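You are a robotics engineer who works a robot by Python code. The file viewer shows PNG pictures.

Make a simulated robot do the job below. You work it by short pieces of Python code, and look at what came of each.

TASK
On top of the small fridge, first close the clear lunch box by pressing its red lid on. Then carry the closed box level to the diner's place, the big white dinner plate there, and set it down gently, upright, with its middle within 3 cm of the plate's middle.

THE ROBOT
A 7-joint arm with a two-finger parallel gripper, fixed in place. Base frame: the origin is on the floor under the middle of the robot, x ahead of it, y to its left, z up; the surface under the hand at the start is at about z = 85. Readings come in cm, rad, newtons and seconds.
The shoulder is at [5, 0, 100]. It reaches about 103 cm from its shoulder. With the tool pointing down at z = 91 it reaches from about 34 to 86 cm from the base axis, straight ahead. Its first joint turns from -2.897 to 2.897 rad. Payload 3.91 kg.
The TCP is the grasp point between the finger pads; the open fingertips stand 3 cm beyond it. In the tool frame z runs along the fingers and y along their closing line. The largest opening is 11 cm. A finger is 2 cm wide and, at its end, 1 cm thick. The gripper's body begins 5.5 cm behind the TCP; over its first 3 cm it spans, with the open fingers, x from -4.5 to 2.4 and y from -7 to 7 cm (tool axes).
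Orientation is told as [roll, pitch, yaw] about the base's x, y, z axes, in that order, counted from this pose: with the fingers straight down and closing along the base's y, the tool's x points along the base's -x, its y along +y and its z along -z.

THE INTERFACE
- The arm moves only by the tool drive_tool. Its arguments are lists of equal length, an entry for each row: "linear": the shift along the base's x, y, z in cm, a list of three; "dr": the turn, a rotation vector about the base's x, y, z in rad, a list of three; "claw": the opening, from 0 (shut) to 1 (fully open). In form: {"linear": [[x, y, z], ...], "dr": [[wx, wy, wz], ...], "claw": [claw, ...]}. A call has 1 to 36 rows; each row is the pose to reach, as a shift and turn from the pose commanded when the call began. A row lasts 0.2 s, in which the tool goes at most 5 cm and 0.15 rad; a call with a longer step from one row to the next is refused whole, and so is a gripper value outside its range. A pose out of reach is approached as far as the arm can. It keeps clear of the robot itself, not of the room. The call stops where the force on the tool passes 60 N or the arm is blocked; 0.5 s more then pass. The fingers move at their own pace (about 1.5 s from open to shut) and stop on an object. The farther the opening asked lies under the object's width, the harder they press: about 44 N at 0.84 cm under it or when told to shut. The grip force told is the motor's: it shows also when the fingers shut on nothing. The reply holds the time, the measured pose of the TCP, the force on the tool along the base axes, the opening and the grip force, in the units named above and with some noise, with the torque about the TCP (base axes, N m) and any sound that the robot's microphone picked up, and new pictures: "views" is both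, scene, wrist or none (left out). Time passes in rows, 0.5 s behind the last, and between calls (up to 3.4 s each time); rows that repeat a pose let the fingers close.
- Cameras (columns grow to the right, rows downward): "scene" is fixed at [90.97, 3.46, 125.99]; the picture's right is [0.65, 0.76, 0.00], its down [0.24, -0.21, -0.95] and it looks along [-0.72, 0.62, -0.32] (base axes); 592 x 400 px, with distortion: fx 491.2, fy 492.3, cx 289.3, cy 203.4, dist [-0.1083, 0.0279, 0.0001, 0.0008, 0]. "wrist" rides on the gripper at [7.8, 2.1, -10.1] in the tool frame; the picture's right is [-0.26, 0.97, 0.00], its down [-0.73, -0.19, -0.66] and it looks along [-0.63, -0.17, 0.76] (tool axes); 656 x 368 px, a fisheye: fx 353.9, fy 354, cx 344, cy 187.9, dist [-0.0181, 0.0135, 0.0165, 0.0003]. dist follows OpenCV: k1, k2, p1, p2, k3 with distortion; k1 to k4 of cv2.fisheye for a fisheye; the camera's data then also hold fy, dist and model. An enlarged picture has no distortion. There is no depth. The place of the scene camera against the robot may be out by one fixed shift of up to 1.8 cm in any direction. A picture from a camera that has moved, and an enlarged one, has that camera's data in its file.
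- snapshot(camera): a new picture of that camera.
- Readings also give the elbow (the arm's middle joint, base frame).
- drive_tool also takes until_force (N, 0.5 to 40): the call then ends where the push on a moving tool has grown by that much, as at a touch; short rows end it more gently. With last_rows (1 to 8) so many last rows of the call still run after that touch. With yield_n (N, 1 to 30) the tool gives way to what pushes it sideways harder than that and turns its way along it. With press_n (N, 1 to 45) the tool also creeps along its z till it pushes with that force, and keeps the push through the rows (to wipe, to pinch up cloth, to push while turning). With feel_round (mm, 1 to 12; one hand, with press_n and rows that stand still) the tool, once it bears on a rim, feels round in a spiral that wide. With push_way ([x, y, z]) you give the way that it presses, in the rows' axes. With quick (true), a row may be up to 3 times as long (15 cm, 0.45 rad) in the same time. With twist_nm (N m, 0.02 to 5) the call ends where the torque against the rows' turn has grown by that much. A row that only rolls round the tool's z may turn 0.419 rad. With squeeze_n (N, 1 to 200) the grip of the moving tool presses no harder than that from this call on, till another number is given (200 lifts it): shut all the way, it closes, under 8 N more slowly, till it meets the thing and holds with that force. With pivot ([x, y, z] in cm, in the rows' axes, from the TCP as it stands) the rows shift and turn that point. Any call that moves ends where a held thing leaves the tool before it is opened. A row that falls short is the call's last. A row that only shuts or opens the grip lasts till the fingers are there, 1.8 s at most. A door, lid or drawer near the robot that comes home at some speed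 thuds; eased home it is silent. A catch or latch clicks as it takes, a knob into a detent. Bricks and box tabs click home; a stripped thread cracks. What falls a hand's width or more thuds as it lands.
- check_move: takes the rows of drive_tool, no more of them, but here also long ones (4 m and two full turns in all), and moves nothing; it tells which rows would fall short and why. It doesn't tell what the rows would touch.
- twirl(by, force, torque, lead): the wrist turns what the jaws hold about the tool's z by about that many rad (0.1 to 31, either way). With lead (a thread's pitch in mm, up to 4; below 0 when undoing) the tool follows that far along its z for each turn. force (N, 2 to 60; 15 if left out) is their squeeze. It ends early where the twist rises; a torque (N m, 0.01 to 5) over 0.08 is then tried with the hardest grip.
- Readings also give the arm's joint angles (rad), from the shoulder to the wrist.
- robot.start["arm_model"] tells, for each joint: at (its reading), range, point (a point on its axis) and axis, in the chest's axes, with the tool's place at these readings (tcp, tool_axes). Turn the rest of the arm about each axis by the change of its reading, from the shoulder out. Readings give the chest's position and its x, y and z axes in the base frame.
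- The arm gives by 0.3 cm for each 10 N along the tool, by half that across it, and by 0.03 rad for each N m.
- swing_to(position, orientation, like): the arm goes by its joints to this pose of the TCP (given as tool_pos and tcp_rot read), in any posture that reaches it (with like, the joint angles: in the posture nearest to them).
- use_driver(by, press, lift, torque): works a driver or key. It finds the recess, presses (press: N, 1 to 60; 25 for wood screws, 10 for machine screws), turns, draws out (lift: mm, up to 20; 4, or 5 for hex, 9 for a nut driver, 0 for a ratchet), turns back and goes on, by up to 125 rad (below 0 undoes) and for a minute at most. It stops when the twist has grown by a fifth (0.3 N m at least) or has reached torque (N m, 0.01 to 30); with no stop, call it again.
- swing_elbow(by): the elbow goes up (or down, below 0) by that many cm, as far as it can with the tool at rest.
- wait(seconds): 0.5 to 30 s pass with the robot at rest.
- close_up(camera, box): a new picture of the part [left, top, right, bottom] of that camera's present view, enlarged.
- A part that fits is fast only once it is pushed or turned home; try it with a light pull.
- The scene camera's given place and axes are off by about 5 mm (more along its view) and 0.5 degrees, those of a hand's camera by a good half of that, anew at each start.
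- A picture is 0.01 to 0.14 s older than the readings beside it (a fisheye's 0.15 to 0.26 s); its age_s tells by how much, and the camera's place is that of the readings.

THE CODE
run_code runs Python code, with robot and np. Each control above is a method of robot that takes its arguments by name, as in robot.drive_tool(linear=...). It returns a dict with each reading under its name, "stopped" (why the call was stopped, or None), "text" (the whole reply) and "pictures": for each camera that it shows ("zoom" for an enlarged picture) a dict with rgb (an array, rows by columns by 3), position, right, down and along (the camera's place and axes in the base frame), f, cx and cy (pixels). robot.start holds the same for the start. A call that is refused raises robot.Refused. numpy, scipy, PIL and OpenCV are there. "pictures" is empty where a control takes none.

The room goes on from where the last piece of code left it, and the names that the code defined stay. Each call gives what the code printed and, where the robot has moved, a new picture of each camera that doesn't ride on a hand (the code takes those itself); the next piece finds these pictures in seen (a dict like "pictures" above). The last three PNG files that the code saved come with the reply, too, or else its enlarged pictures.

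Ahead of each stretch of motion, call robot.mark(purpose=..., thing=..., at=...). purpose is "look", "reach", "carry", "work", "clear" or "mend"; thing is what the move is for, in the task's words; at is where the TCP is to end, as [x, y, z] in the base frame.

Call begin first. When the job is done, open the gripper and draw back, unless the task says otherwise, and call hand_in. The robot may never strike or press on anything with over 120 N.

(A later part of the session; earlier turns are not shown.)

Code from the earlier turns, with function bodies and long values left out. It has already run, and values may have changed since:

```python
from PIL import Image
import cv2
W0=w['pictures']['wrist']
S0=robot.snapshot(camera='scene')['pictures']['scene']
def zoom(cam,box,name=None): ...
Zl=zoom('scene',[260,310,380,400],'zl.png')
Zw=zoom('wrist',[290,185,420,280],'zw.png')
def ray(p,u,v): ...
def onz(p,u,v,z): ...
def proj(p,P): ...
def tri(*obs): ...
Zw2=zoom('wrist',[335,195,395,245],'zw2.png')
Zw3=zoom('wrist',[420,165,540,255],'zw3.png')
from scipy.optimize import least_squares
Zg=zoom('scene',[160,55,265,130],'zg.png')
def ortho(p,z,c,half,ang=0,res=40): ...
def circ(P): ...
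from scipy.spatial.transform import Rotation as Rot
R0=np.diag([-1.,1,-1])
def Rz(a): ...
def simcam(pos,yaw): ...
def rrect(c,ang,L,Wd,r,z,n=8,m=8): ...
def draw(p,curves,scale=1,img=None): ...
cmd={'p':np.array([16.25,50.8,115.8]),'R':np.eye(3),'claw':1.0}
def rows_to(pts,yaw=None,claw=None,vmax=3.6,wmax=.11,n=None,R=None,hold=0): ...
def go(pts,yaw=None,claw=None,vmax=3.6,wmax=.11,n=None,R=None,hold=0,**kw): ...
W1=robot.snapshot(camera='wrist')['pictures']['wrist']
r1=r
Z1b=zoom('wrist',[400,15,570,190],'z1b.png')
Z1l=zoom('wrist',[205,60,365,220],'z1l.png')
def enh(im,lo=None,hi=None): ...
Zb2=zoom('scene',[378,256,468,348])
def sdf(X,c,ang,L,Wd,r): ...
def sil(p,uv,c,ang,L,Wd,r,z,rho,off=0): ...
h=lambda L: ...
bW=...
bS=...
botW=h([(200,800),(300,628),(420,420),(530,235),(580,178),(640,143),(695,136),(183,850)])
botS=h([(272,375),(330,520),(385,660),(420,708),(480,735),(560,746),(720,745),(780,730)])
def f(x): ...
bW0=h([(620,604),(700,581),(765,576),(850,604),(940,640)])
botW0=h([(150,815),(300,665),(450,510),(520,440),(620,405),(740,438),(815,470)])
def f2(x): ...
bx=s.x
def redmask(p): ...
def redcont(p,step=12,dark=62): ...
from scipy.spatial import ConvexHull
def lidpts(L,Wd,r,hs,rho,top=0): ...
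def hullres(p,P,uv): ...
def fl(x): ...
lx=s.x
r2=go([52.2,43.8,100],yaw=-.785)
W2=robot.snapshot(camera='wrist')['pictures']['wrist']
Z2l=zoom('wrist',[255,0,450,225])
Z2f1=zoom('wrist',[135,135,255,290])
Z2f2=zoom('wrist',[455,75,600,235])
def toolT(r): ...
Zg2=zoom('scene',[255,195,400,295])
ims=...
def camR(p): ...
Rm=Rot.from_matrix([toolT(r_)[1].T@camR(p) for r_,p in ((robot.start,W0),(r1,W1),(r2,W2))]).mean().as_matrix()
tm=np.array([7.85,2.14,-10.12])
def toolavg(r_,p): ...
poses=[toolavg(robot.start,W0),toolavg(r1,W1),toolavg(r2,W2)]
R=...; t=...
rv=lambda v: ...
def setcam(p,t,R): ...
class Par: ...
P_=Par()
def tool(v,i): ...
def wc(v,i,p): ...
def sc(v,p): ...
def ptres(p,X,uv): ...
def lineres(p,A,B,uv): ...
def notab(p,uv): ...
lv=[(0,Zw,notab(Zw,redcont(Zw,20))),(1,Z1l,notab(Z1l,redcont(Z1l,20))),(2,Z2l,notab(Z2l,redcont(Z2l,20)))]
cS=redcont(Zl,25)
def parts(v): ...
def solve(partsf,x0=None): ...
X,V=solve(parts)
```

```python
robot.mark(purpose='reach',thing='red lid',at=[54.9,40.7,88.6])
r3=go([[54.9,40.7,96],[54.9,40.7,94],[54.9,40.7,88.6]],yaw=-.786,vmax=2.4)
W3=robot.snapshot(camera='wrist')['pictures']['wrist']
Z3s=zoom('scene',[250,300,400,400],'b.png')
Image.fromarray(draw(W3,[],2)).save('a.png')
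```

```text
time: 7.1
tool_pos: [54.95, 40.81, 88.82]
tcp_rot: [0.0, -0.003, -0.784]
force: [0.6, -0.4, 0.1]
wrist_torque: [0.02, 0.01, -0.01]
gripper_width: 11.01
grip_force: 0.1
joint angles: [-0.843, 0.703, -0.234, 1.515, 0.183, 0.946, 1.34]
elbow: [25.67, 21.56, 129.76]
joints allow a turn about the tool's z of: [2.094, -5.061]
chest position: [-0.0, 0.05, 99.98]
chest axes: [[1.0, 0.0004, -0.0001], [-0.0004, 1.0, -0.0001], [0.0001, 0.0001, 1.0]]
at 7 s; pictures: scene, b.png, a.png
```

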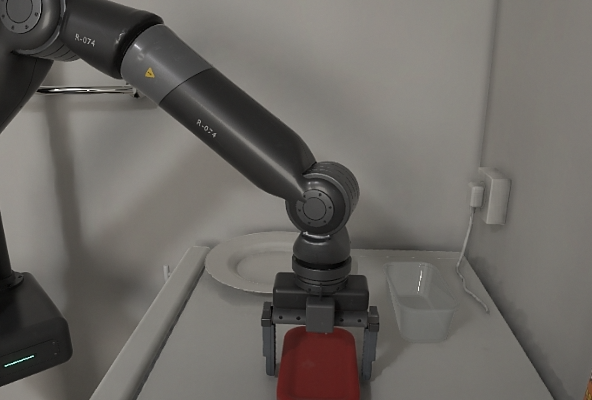

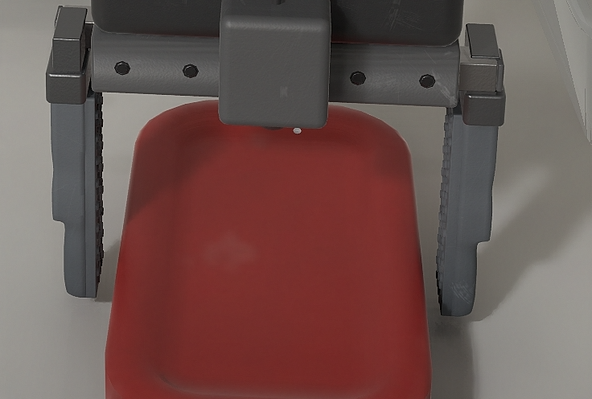

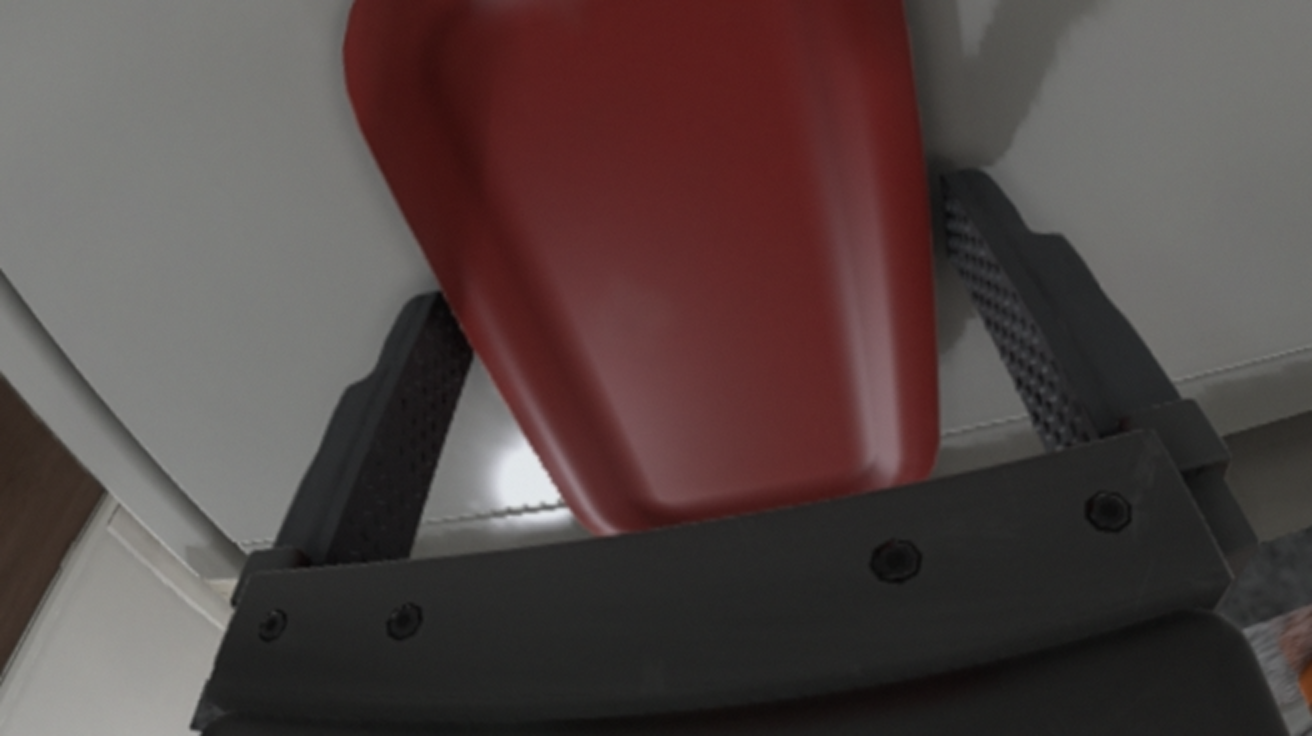

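```python
robot.mark(purpose='reach',thing='red lid',at=[54.9,40.7,88.5])
r4=robot.drive_tool(linear=[[0,0,-.1]]*5,dr=[[0,0,0]]*5,claw=[0]*5,squeeze_n=35)
cmd['p']=cmd['p']+[0,0,-.1];cmd['claw']=0
print(r4['text'])
W4=robot.snapshot(camera='wrist')['pictures']['wrist']
Z4s=zoom('scene',[250,300,400,400],'b.png')
Z4l=zoom('wrist',[160,0,490,275],'a.png')
```

```text
time: 8.2
tool_pos: [54.78, 40.84, 88.6]
tcp_rot: [0.0, -0.003, -0.784]
force: [-0.6, -0.4, 0.4]
mean force: [-0.31, -0.2, 0.36]
wrist_torque: [0.01, -0.07, 0.05]
gripper_width: 9.68
grip_force: 33.5
joint angles: [-0.843, 0.705, -0.232, 1.517, 0.185, 0.942, 1.342]
elbow: [25.8, 22.01, 129.46]
joints allow a turn about the tool's z of: [2.094, -5.061]
chest position: [-0.01, 0.05, 99.98]
chest axes: [[1.0, 0.0004, 0.0], [-0.0004, 1.0, -0.0001], [0.0, 0.0001, 1.0]]
at 8 s; pictures: scene, b.png, a.png
```

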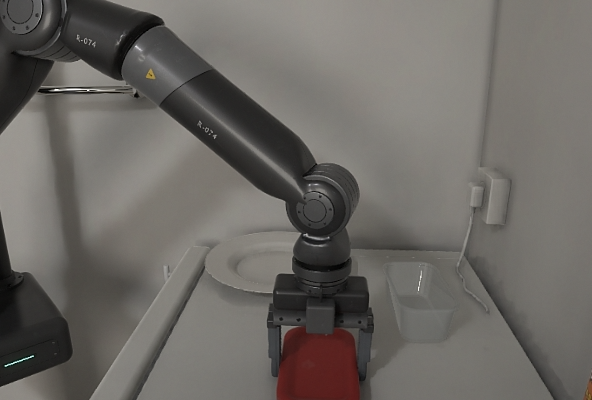

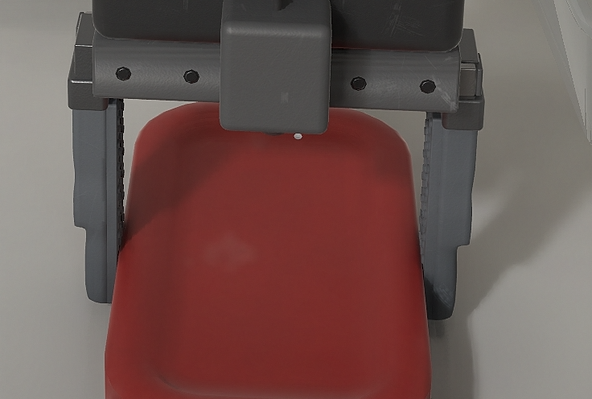

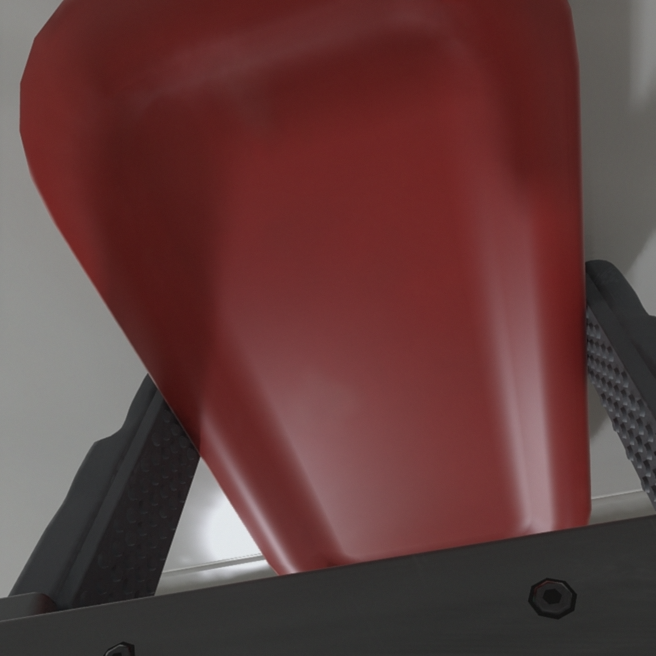

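```python
B=V['box']
cur=[rrect(B[:2],*B[2:7]),rrect(B[:2],B[2],*B[7:10],85.2)]
ims=[draw(simcam(pos,yaw),cur,img=W4['rgb']) for pos,yaw in [((54.7,45,98),-.76),((54.6,50,100),-.73),((52,52,100),-.72),((54.4,57,100),-.71),((54.3,62.6,100),-.703),((54.3,62.6,96),-.703)]]
Image.fromarray(np.vstack([np.hstack(ims[i:i+2]) for i in(0,2,4)])).save('sim.png')
print(robot.check_move(linear=[[0,5,10],[-.6,21.9,8],[-.6,21.9,2],[-14,19,10],[-27.8,16.4,3]],dr=[[0,0,.03]]+[[0,0,.083]]*4,claw=[0]*5)['text'])
```

```text
every row is in reach
at 8 s; pictures: scene, sim.png
```

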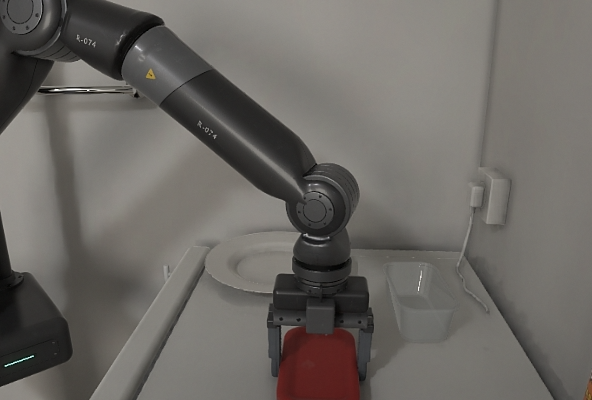

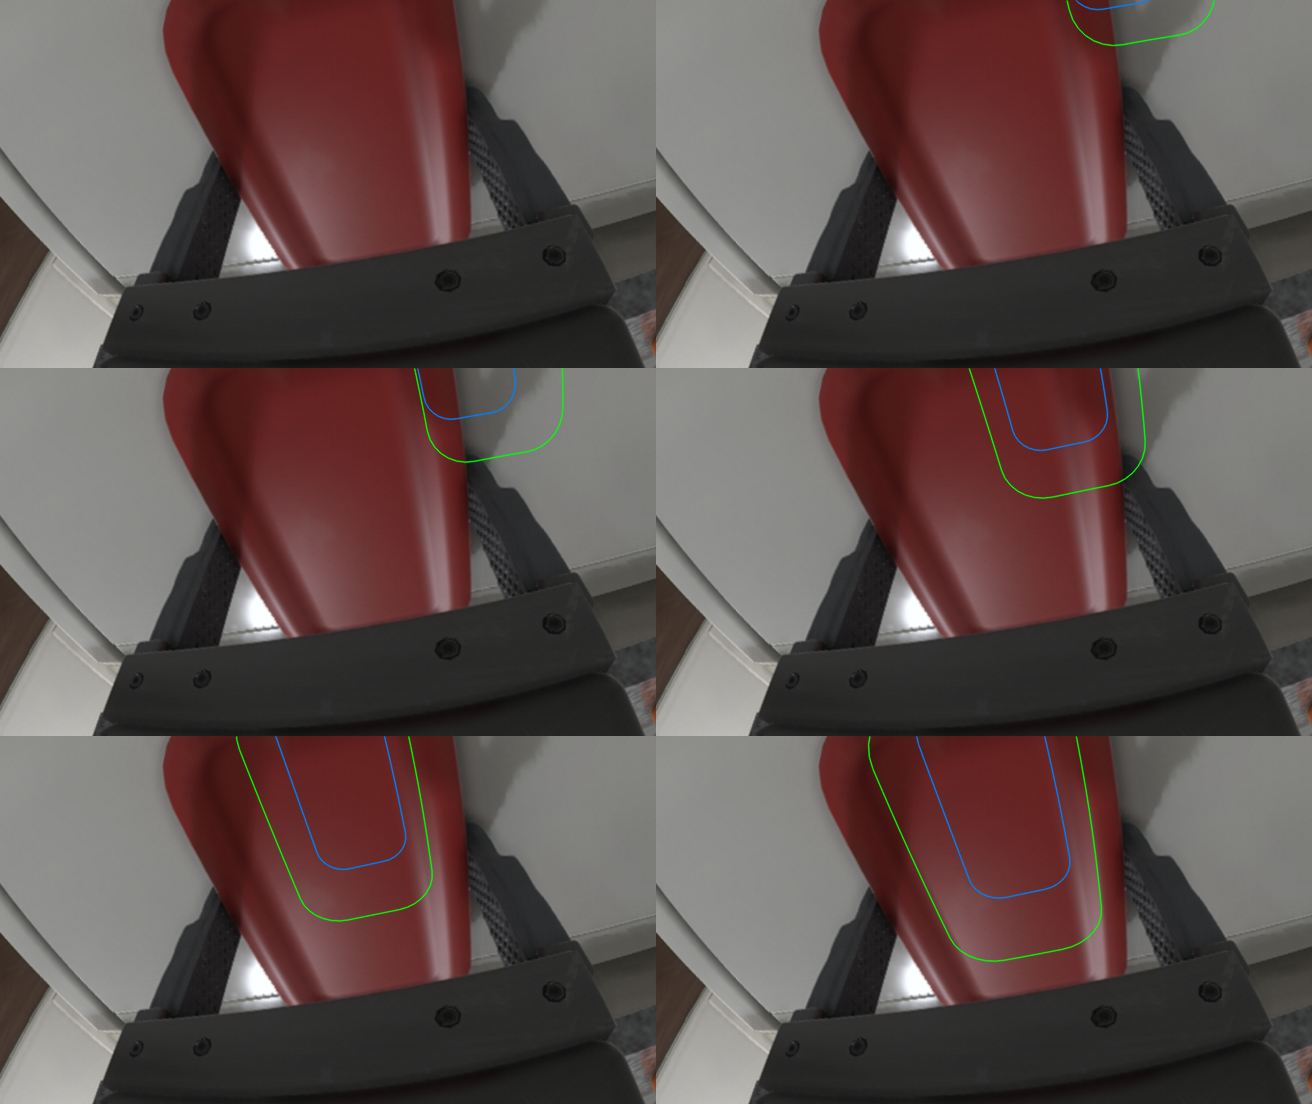

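```python
robot.mark(purpose='carry',thing='red lid',at=[54.3,62.6,92.6])
r5=go([[54.9,40.7,97],[54,51.5,99.5]],yaw=-.715,vmax=3)
W5=robot.snapshot(camera='wrist')['pictures']['wrist']
Z5b=zoom('wrist',[440,0,560,85])
Z5l=zoom('wrist',[160,0,490,275])
Z5l2=zoom('wrist',[160,0,490,60])
Z5s=zoom('scene',[305,200,475,350],'b.png')
Image.fromarray(cv2.resize(enh(Z5b['rgb']),None,fx=2,fy=2,interpolation=cv2.INTER_CUBIC)).save('a.png')
Image.fromarray(np.hstack([Z5l['rgb'],Z5l2['rgb']])).save('c.png')
```

```text
time: 10.6
tool_pos: [53.84, 51.62, 99.56]
tcp_rot: [-0.004, -0.004, -0.717]
force: [0.0, -0.6, -0.1]
wrist_torque: [0.02, 0.01, 0.01]
gripper_width: 9.68
grip_force: 34.3
joint angles: [-0.927, 0.764, -0.213, 1.107, 0.15, 1.286, 1.445]
elbow: [24.94, 25.15, 127.79]
joints allow a turn about the tool's z of: [1.745, -4.887]
chest position: [-0.0, 0.05, 99.98]
chest axes: [[1.0, 0.0004, -0.0001], [-0.0004, 1.0, -0.0001], [0.0001, 0.0001, 1.0]]
at 11 s; pictures: scene, b.png, a.png, c.png
```

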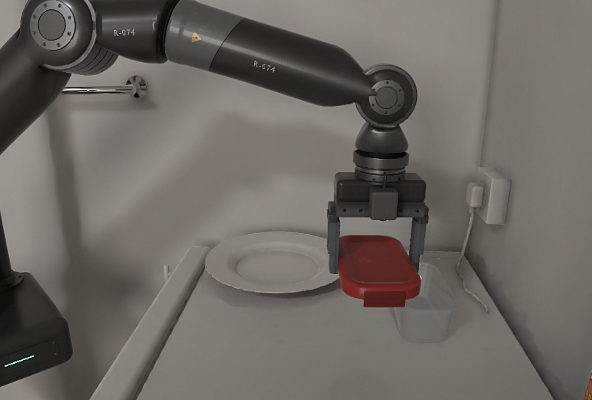

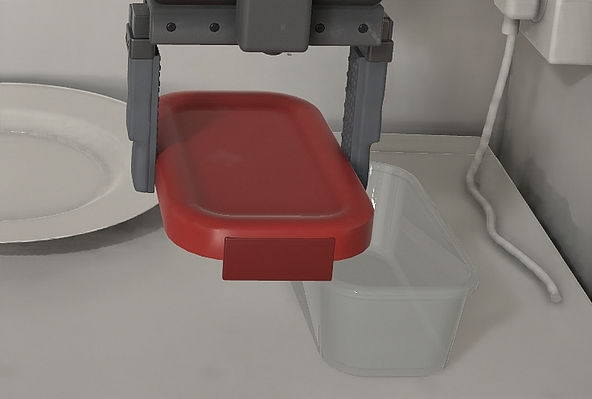

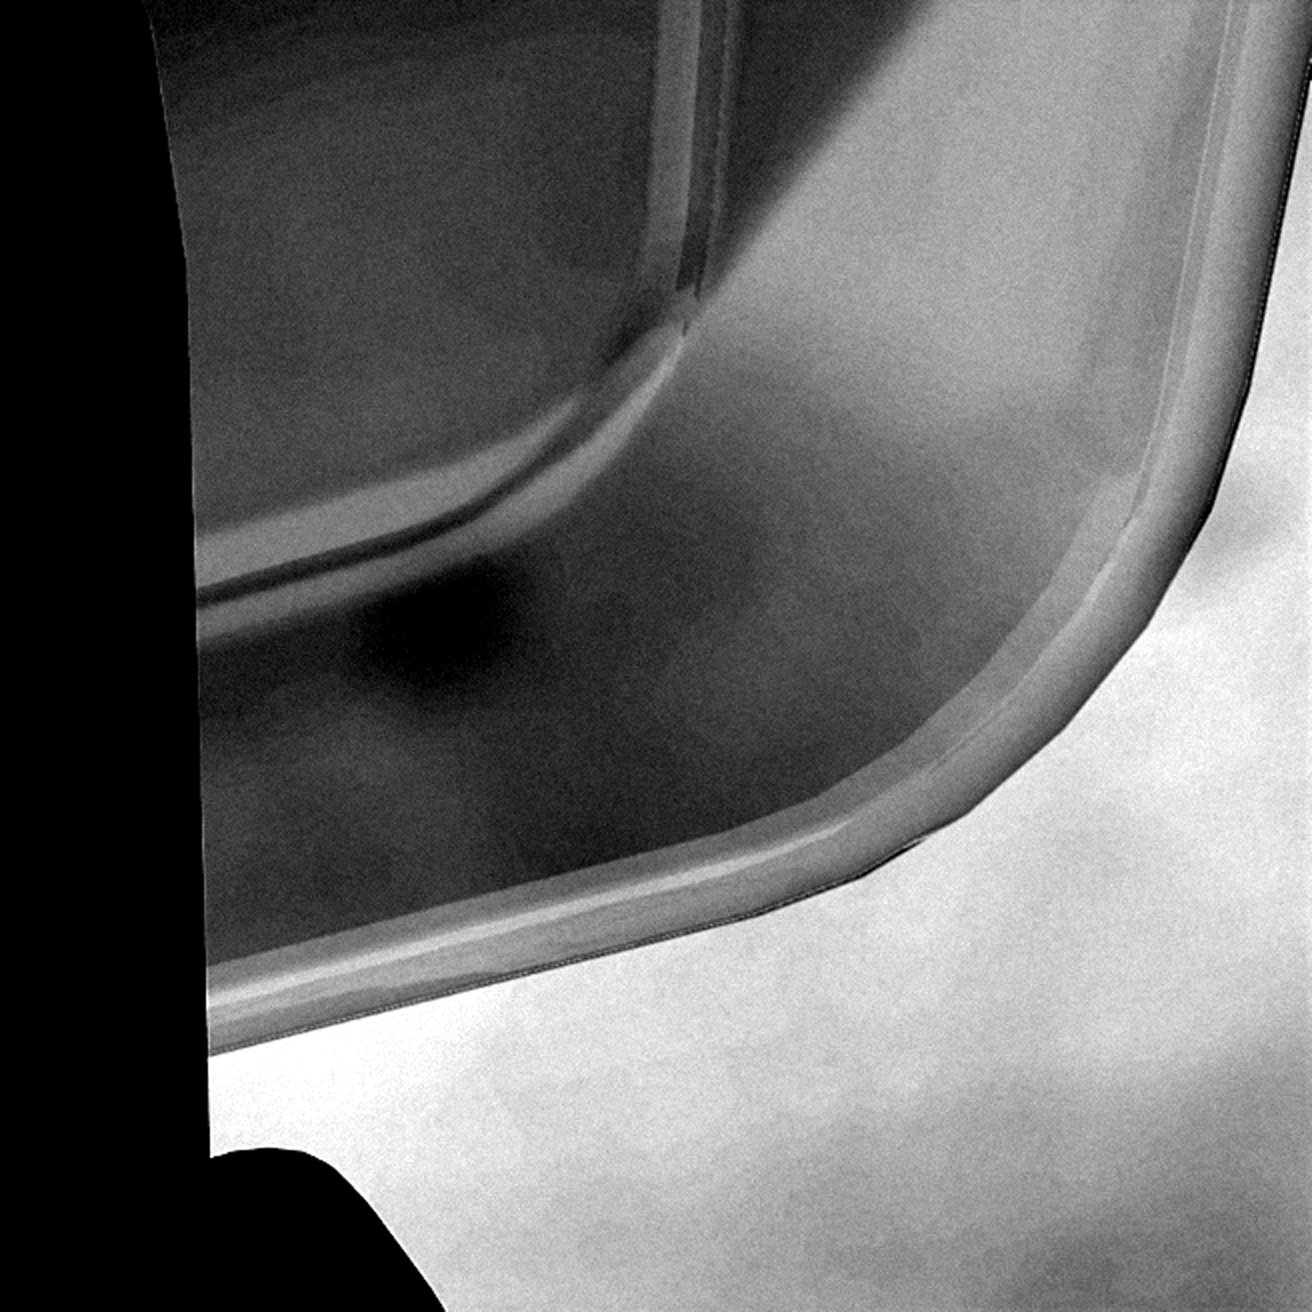

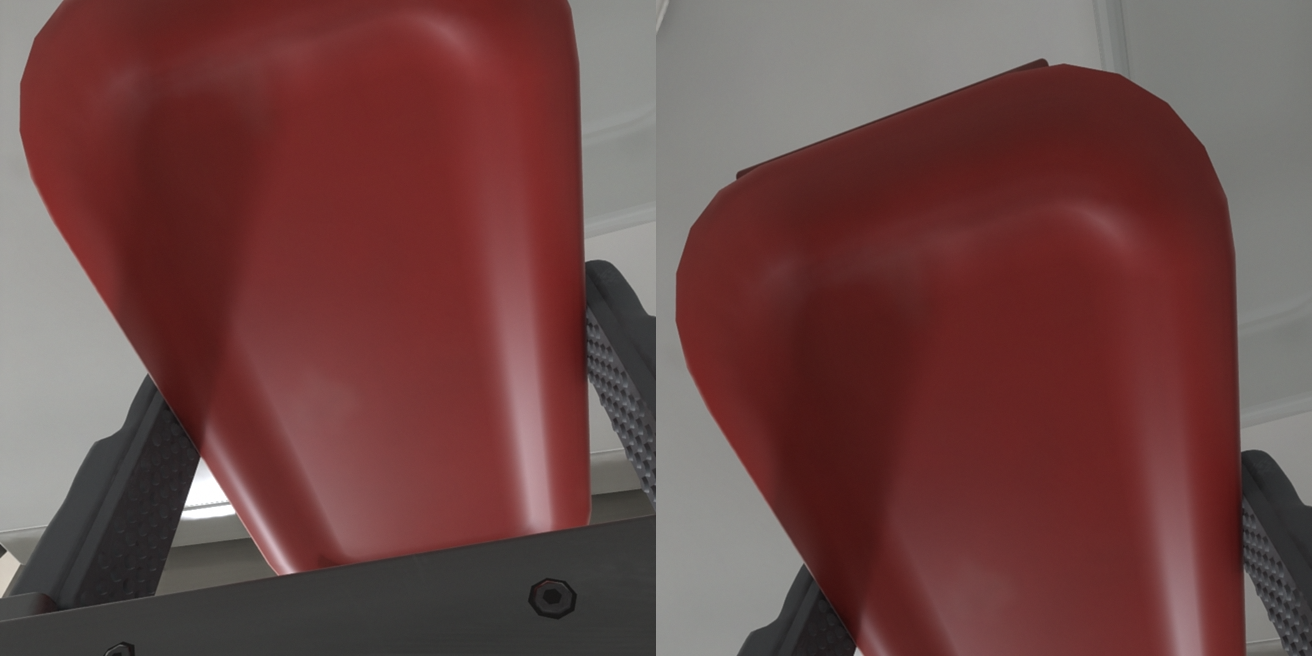

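```python
poses.append(toolavg(r5,W5));print(poses[3][0],Rot.from_matrix(poses[3][1]@R0).as_euler('xyz')*1000)
P_.add('p3',np.zeros(6),[.06]*3+[.0012]*3)
P_.add('held',[0,0,-1.15,0,0,0],[.3,.3,.3,.01,.01,.01])
bW5=h([(215,1055),(480,987),(755,916),(862,877),(965,815),(1062,733),(1145,628),(1212,510),(1250,385),(1280,235),(1309,85)])
def heldT(v,i):
    t,R=tool(v,i);Rw=R@R0;return t+Rw@v['held'][:3],Rw@rv(v['held'][3:])
c5=redcont(Z5l,20);c52=redcont(Z5l2,20);c52=c52[~((c52[:,0]>70)&(c52[:,0]<402)&(c52[:,1]<195))]
c5s=redcont(Z5s,10,dark=90);c5s=c5s[~((c5s[:,0]>215)&(c5s[:,0]<341)&(c5s[:,1]>250))]
def parts2(v):
    o=parts(v);B=v['box'];rim=(B[:2],*B[2:7],.22)
    o['b5']=sil(wc(v,3,Z5b),bW5,*rim)/.03
    t,R=heldT(v,3);P=lidpts(*v['lid'][4:9])@R.T+t
    o['h1']=hullres(wc(v,3,Z5l),P,c5)/.05;o['h2']=hullres(wc(v,3,Z5l2),P,c52)/.05;o['hS']=hullres(sc(v,Z5s),P,c5s)/.07
    return o
X,V=solve(parts2,X)
t,R=heldT(V,3);l=V['lid'];B=V['box']
Image.fromarray(draw(sc(V,Z5s),[rrect((0,0),0,*l[4:7],0)@R.T+t,rrect((0,0),0,*l[4:7],-l[7])@R.T+t,rrect(B[:2],*B[2:7])],2)).save('a.png')
print('lid world',t,Rot.from_matrix(R).as_euler('xyz')*1000,'cmd',cmd['p'])
```

```text
[53.83 51.68 99.51] [  -4.1    -3.54 -716.04]
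m [-0.211, -0.124, 0.501, 0.0, 0.002, -0.001] +- [0.05, 0.029, 0.099, 0.002]
s [0.014, 0.644, -1.211, 0.014, 0.007, -0.004] +- [0.208, 0.226, 0.25, 0.002]
p0 [0.606, -0.022, -0.074, -0.001, 0.0, -0.0] +- [0.176, 0.054, 0.062, 0.001]
p1 [-0.137, -0.073, -0.018, 0.002, 0.002, -0.001] +- [0.068, 0.049, 0.045, 0.002]
p2 [-0.079, 0.042, 0.01, 0.001, 0.001, 0.0] +- [0.053, 0.048, 0.045, 0.001]
pad [0.958, 5.486, 2.974] +- [0.013, 0.027, 0.077]
lid [54.61, 40.92, 87.836, -0.788, 16.499, 9.55, 2.972, 1.367, 0.186] +- [0.066, 0.068, 0.131, 0.002]
box [54.086, 62.327, -0.704, 15.991, 9.03, 2.632, 90.963, 14.293, 7.094, 2.158] +- [0.066, 0.08, 0.003, 0.083]
zt [85.445] +- [0.121]
tab [8.301, 2.399, 2.076] +- [0.051, 0.021, 0.057]
p3 [0.041, 0.046, 0.068, -0.01, -0.002, 0.001] +- [0.051, 0.051, 0.05, 0.004]
held [-0.021, -0.058, -1.448, -0.045, 0.063, -0.027] +- [0.029, 0.02, 0.105, 0.008]
{'fw': 0.55, 'fs': 0.77, 'lid0': 1.02, 'lid1': 0.6, 'lid2': 0.33, 'lidS': 0.35, 'tab': 0.65, 'b1': 0.45, 'b0': 0.72, 'bS': 1.41, 'b5': 0.52, 'h1': 10.78, 'h2': 10.24, 'hS': 2.27}
lid world [53.82 51.68 98.13] [ -56.13   50.43 -744.68] cmd [54.  51.5 99.5]
at 11 s; pictures: a.png
```

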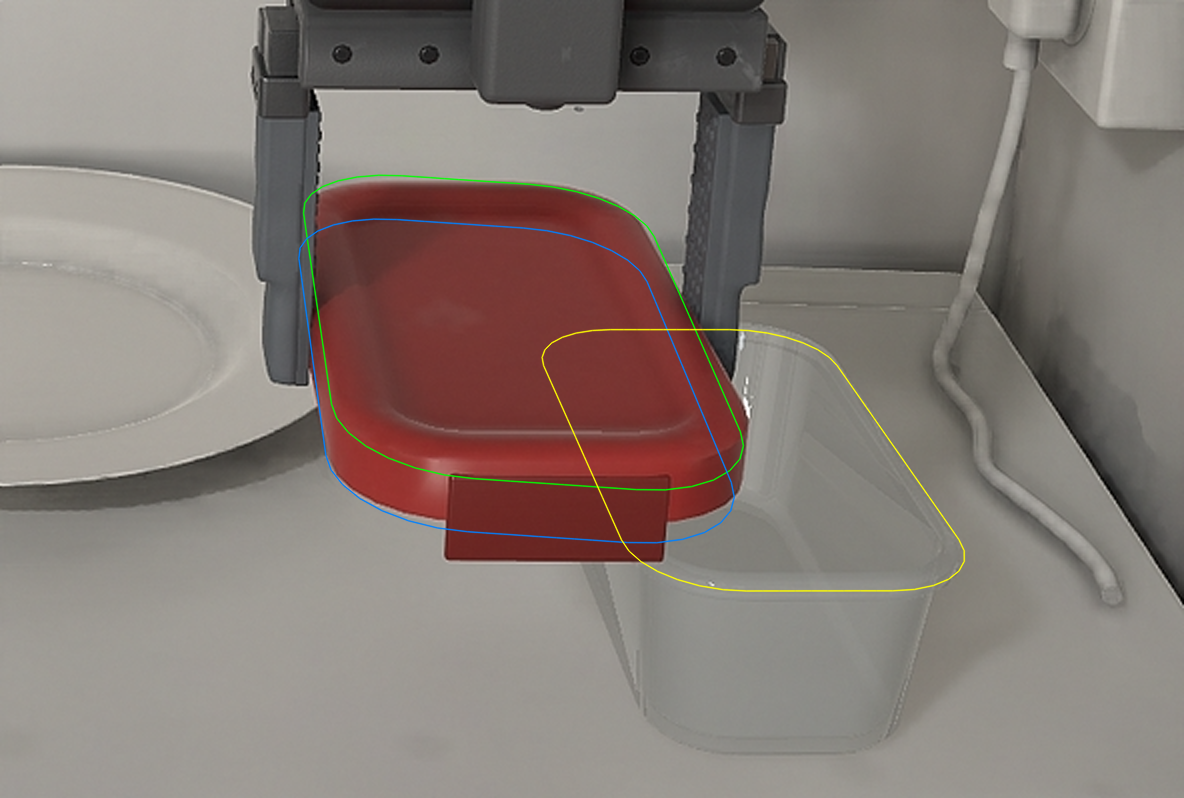

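```python
ims=[]
for p,c in((Z5l,c5),(Z5l2,c52)):
    im=p['rgb'].copy()
    for u,v in c: cv2.circle(im,(int(u),int(v)),2,(0,255,0),-1)
    ims.append(im);print(p['f'],p['cx'],p['cy'],p['along'],p['position'])
Image.fromarray(np.hstack(ims)).save('a.png')
im=Z5s['rgb'].copy()
for u,v in c5s: cv2.circle(im,(int(u),int(v)),1,(0,255,0),-1)
Image.fromarray(cv2.resize(im,None,fx=2,fy=2)).save('b.png')
```

```text
577.1 372.5 437.6 [ 0.37 -0.55 -0.75] [ 49.31  58.56 109.54]
577.1 372.5 627.5 [ 0.37 -0.55 -0.75] [ 49.31  58.56 109.54]
at 11 s; pictures: a.png, b.png
```

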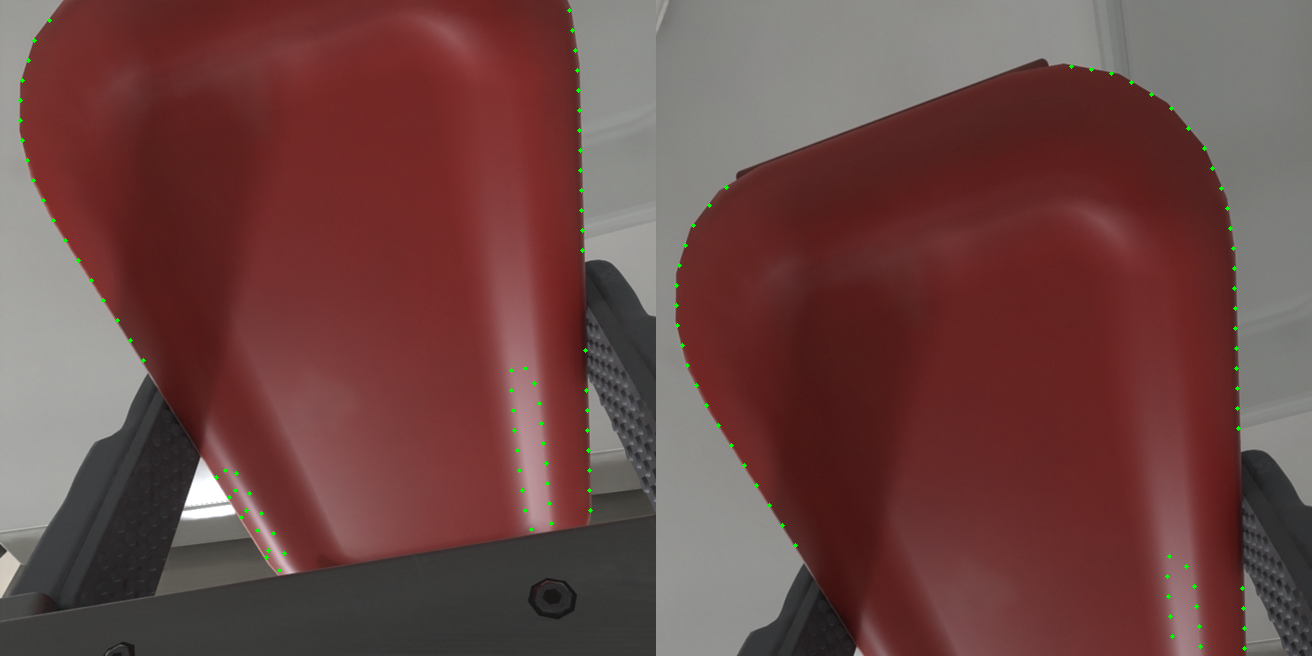

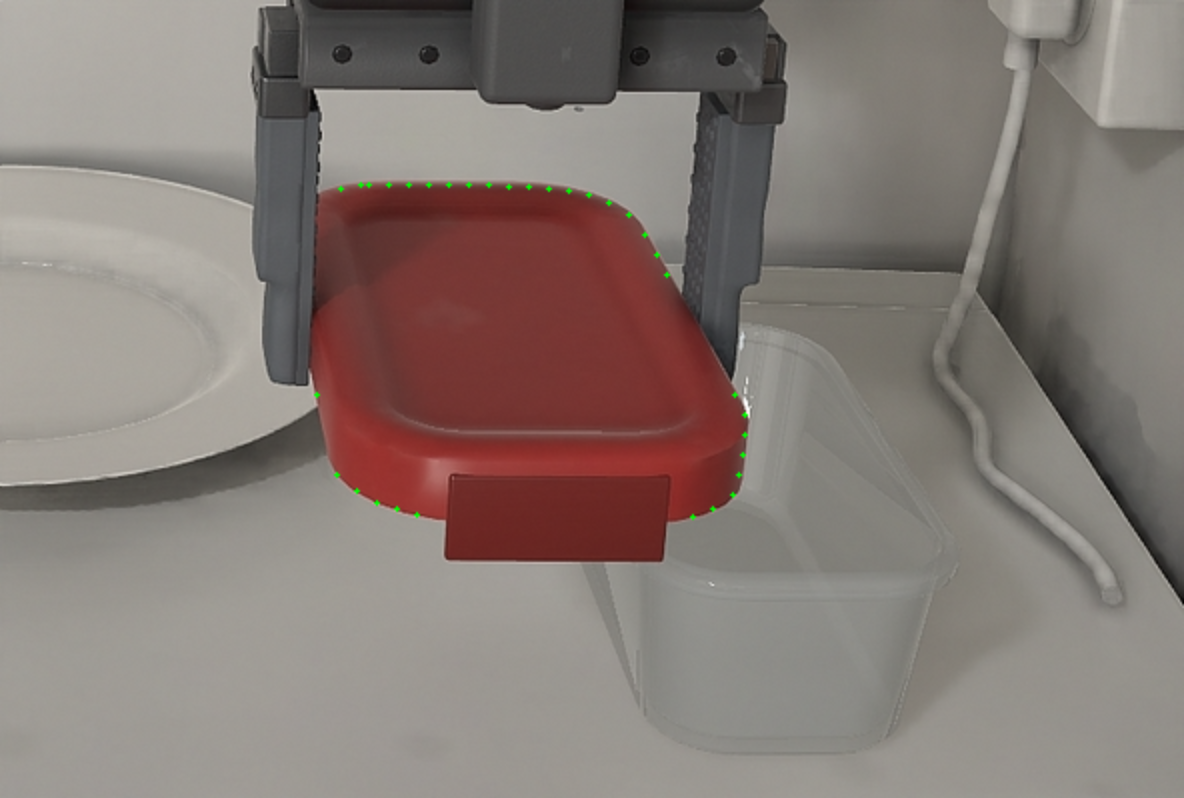

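```python
def onhull(c,tol=1.5):
    E=ConvexHull(c).equations;return c[(c@E[:,:2].T+E[:,2]).max(1)>-tol]
c5=c5[~((c5[:,0]>480)&(c5[:,0]<565)&(c5[:,1]>300))];c5=onhull(c5)
c52=c52[~((c52[:,0]>480)&(c52[:,0]<565)&(c52[:,1]>500))]
def parts3(v):
    o=parts2(v);t,R=heldT(v,3);ta=v['tab'];zb=v['zt'][0]-v['lid'][2]
    TP=np.array([[ta[0],-ta[1],zb],[ta[0],ta[1],zb],[ta[0],-ta[1],zb+ta[2]],[ta[0],ta[1],zb+ta[2]]])@R.T+t
    o['tabS']=ptres(sc(v,Z5s),TP,h([(445,560),(664,562),(449,477),(670,478)]))/.06
    return o
X,V=solve(parts3)
t,R=heldT(V,3);l=V['lid'];B=V['box']
Image.fromarray(draw(sc(V,Z5s),[rrect((0,0),0,*l[4:7],0)@R.T+t,rrect((0,0),0,*l[4:7],-l[7])@R.T+t,rrect(B[:2],*B[2:7])],2)).save('a.png')
print('lid world',t,Rot.from_matrix(R).as_euler('xyz')*1000,'cmd',cmd['p'])
```

```text
m [-0.07, -0.097, 0.279, 0.0, 0.001, -0.002] +- [0.033, 0.027, 0.089, 0.001]
s [0.893, 0.15, 0.052, 0.004, 0.0, -0.001] +- [0.14, 0.167, 0.186, 0.002]
p0 [0.037, 0.005, -0.044, -0.0, -0.0, -0.001] +- [0.061, 0.052, 0.053, 0.001]
p1 [-0.242, 0.018, 0.042, -0.0, 0.001, -0.0] +- [0.052, 0.04, 0.043, 0.001]
p2 [0.026, 0.005, 0.014, 0.0, 0.0, 0.001] +- [0.047, 0.041, 0.04, 0.001]
pad [0.975, 5.581, 2.982] +- [0.012, 0.019, 0.074]
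lid [54.839, 40.748, 87.423, -0.786, 16.933, 9.745, 2.969, 1.485, 0.036] +- [0.059, 0.052, 0.117, 0.002]
box [54.23, 62.615, -0.703, 16.34, 9.178, 2.677, 90.644, 14.518, 7.225, 2.167] +- [0.062, 0.062, 0.003, 0.054]
zt [85.008] +- [0.1]
tab [8.511, 2.463, 2.11] +- [0.035, 0.017, 0.043]
p3 [0.048, -0.029, -0.013, -0.0, -0.0, -0.0] +- [0.048, 0.043, 0.044, 0.001]
held [0.063, -0.007, -1.18, -0.002, 0.004, 0.003] +- [0.028, 0.015, 0.104, 0.005]
{'fw': 0.55, 'fs': 0.44, 'lid0': 0.36, 'lid1': 0.27, 'lid2': 0.24, 'lidS': 0.27, 'tab': 0.52, 'b1': 0.43, 'b0': 0.59, 'bS': 0.72, 'b5': 0.21, 'h1': 0.31, 'h2': 0.27, 'hS': 0.26, 'tabS': 0.55}
lid world [53.93 51.6  98.31] [  -5.97   -0.03 -713.28] cmd [54.  51.5 99.5]
at 11 s; pictures: a.png
```

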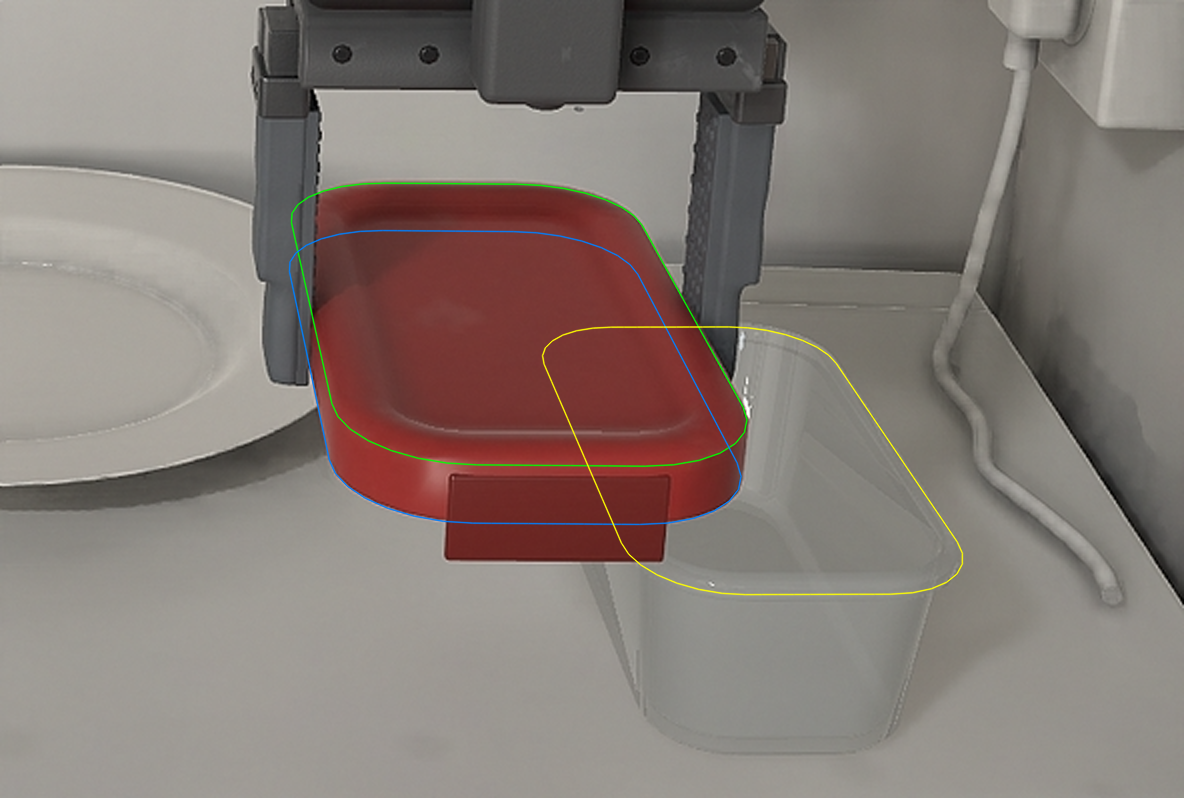

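```python
robot.mark(purpose='carry',thing='red lid',at=[54.25,62.55,92.6])
r6=go([[54.25,62.55,99.5],[54.25,62.55,95.0]],yaw=-.705,vmax=2.6)
W6=robot.snapshot(camera='wrist')['pictures']['wrist']
Z6s=zoom('scene',[365,235,485,350])
Z6l2=zoom('wrist',[160,0,490,60],'b.png')
t,R=toolavg(r6,W6);print(t,Rot.from_matrix(R@R0).as_euler('xyz')*1000)
zl=t[2]+V['held'][2]
Image.fromarray(draw(sc(V,Z6s),[rrect(B[:2],B[2],*l[4:7],zl),rrect(B[:2],B[2],*l[4:7],zl-l[7]),rrect(B[:2],*B[2:7])],2)).save('a.png')
Image.fromarray(draw(Z6s,[],2)).save('c.png')
```

```text
time: 12.7
tool_pos: [54.27, 62.85, 94.94]
tcp_rot: [0.002, 0.006, -0.706]
force: [0.1, 0.1, -0.8]
wrist_torque: [-0.03, 0.01, 0.01]
gripper_width: 9.68
grip_force: 33.2
joint angles: [-0.951, 1.122, -0.183, 0.536, 0.169, 1.489, 1.566]
elbow: [28.5, 31.95, 114.84]
joints allow a turn about the tool's z of: [1.571, -4.712]
chest position: [-0.0, 0.05, 99.98]
chest axes: [[1.0, 0.0004, -0.0001], [-0.0004, 1.0, -0.0001], [0.0001, 0.0001, 1.0]]
[54.19 62.82 94.9 ] [   3.07    4.8  -706.62]
at 13 s; pictures: scene, b.png, a.png, c.png
```

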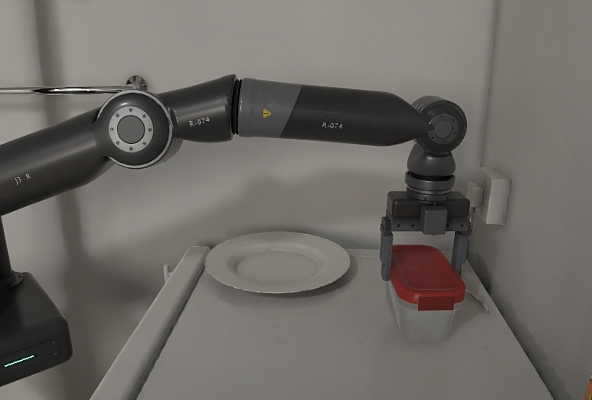

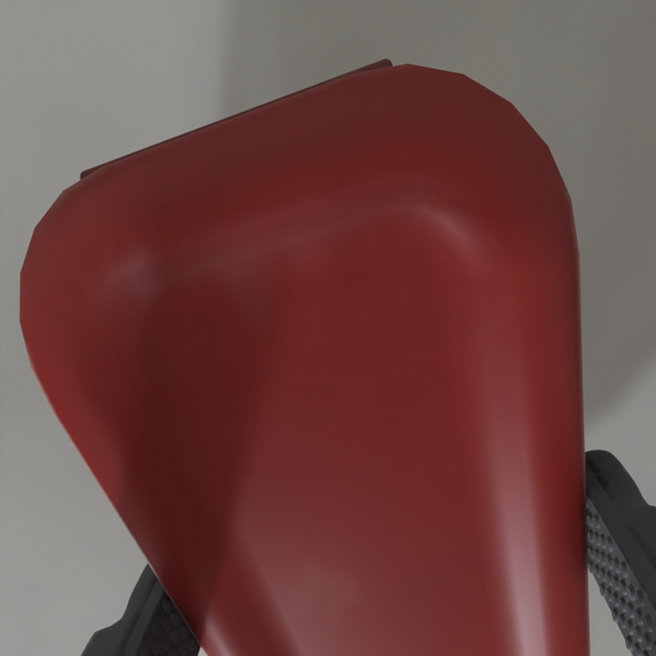

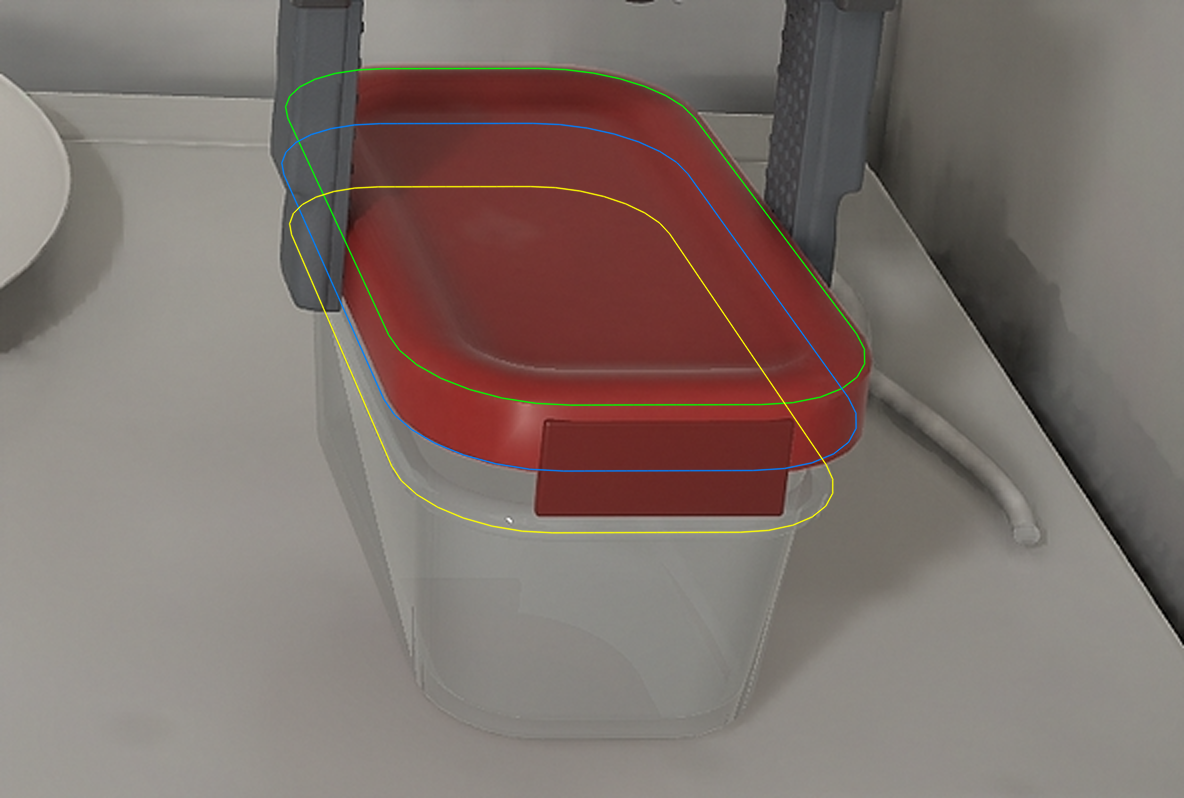

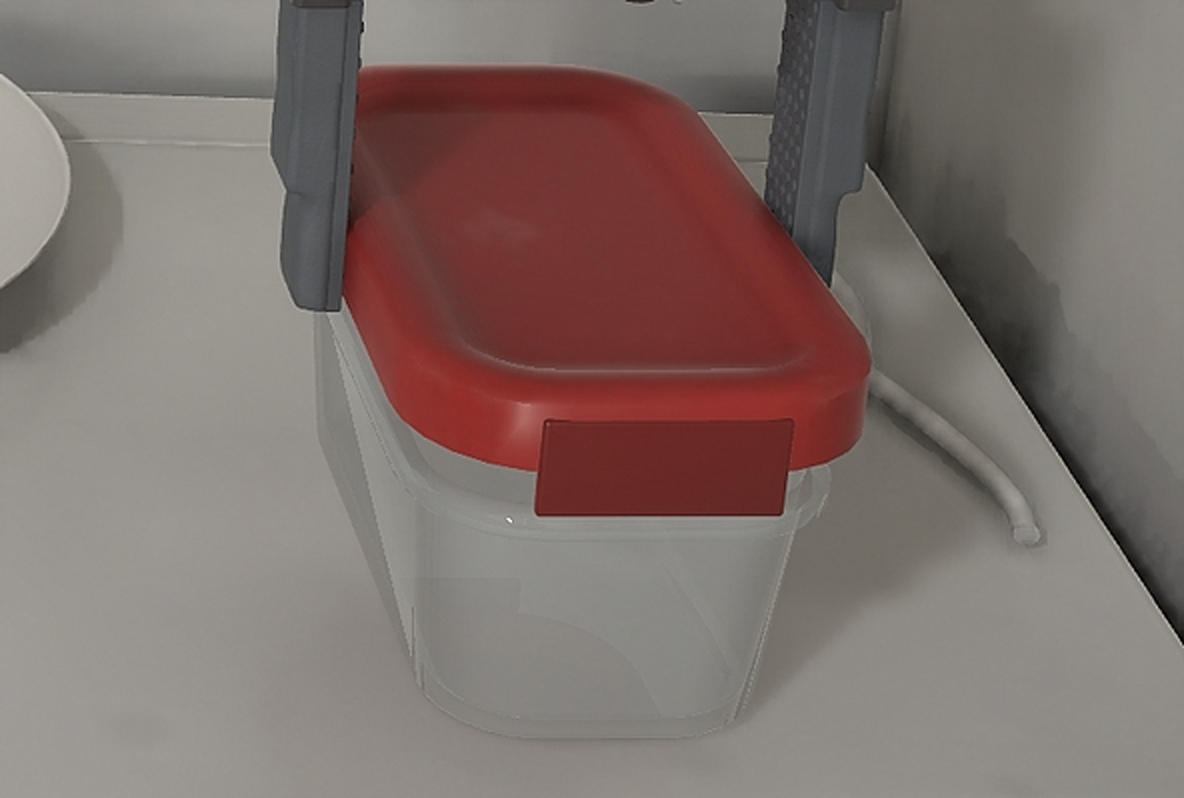

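```python
robot.mark(purpose='carry',thing='red lid',at=[54.2,62.65,92.4])
zs=np.r_[-.25,-.55,np.arange(-.9,-3.3,-.25)]
lin=[[-.04*min(1,(i+1)/2),-.13*min(1,(i+1)/2),float(z)] for i,z in enumerate(zs)]
r7=robot.drive_tool(linear=lin,dr=[[0,0,0]]*len(lin),claw=[0]*len(lin),until_force=5)
print(r7['text'])
Z7s=zoom('scene',[365,235,485,350])
Z7l2=zoom('wrist',[160,0,490,60],'b.png')
t,R=toolavg(r7,Z7l2);print(t,Rot.from_matrix(R@R0).as_euler('xyz')*1000)
zl=t[2]+V['held'][2]
Image.fromarray(draw(sc(V,Z7s),[rrect(B[:2],B[2],*l[4:7],zl),rrect(B[:2],B[2],*l[4:7],zl-l[7]),rrect(B[:2],*B[2:7]),rrect(B[:2],B[2],*B[7:10],85.15)],2)).save('a.png')
```

```text
time: 14.6
tool_pos: [54.18, 62.47, 93.73]
tcp_rot: [0.004, 0.001, -0.709]
force: [-0.3, -0.4, 0.9]
wrist_torque: [0.0, -0.08, 0.01]
gripper_width: 9.68
grip_force: 33.2
joint angles: [-0.956, 1.108, -0.183, 0.595, 0.168, 1.442, 1.56]
elbow: [28.29, 31.68, 115.31]
joints allow a turn about the tool's z of: [1.571, -4.712]
chest position: [-0.01, 0.05, 99.98]
chest axes: [[1.0, 0.0004, 0.0], [-0.0004, 1.0, -0.0001], [0.0, 0.0001, 1.0]]
stopped in row 7: the force on the tool changed by as much as was asked; the commanded pose now lies on the row's line, as far along as the tool got
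[54.21 62.49 93.68] [   4.61    0.74 -707.84]
at 15 s; pictures: scene, b.png, a.png
```

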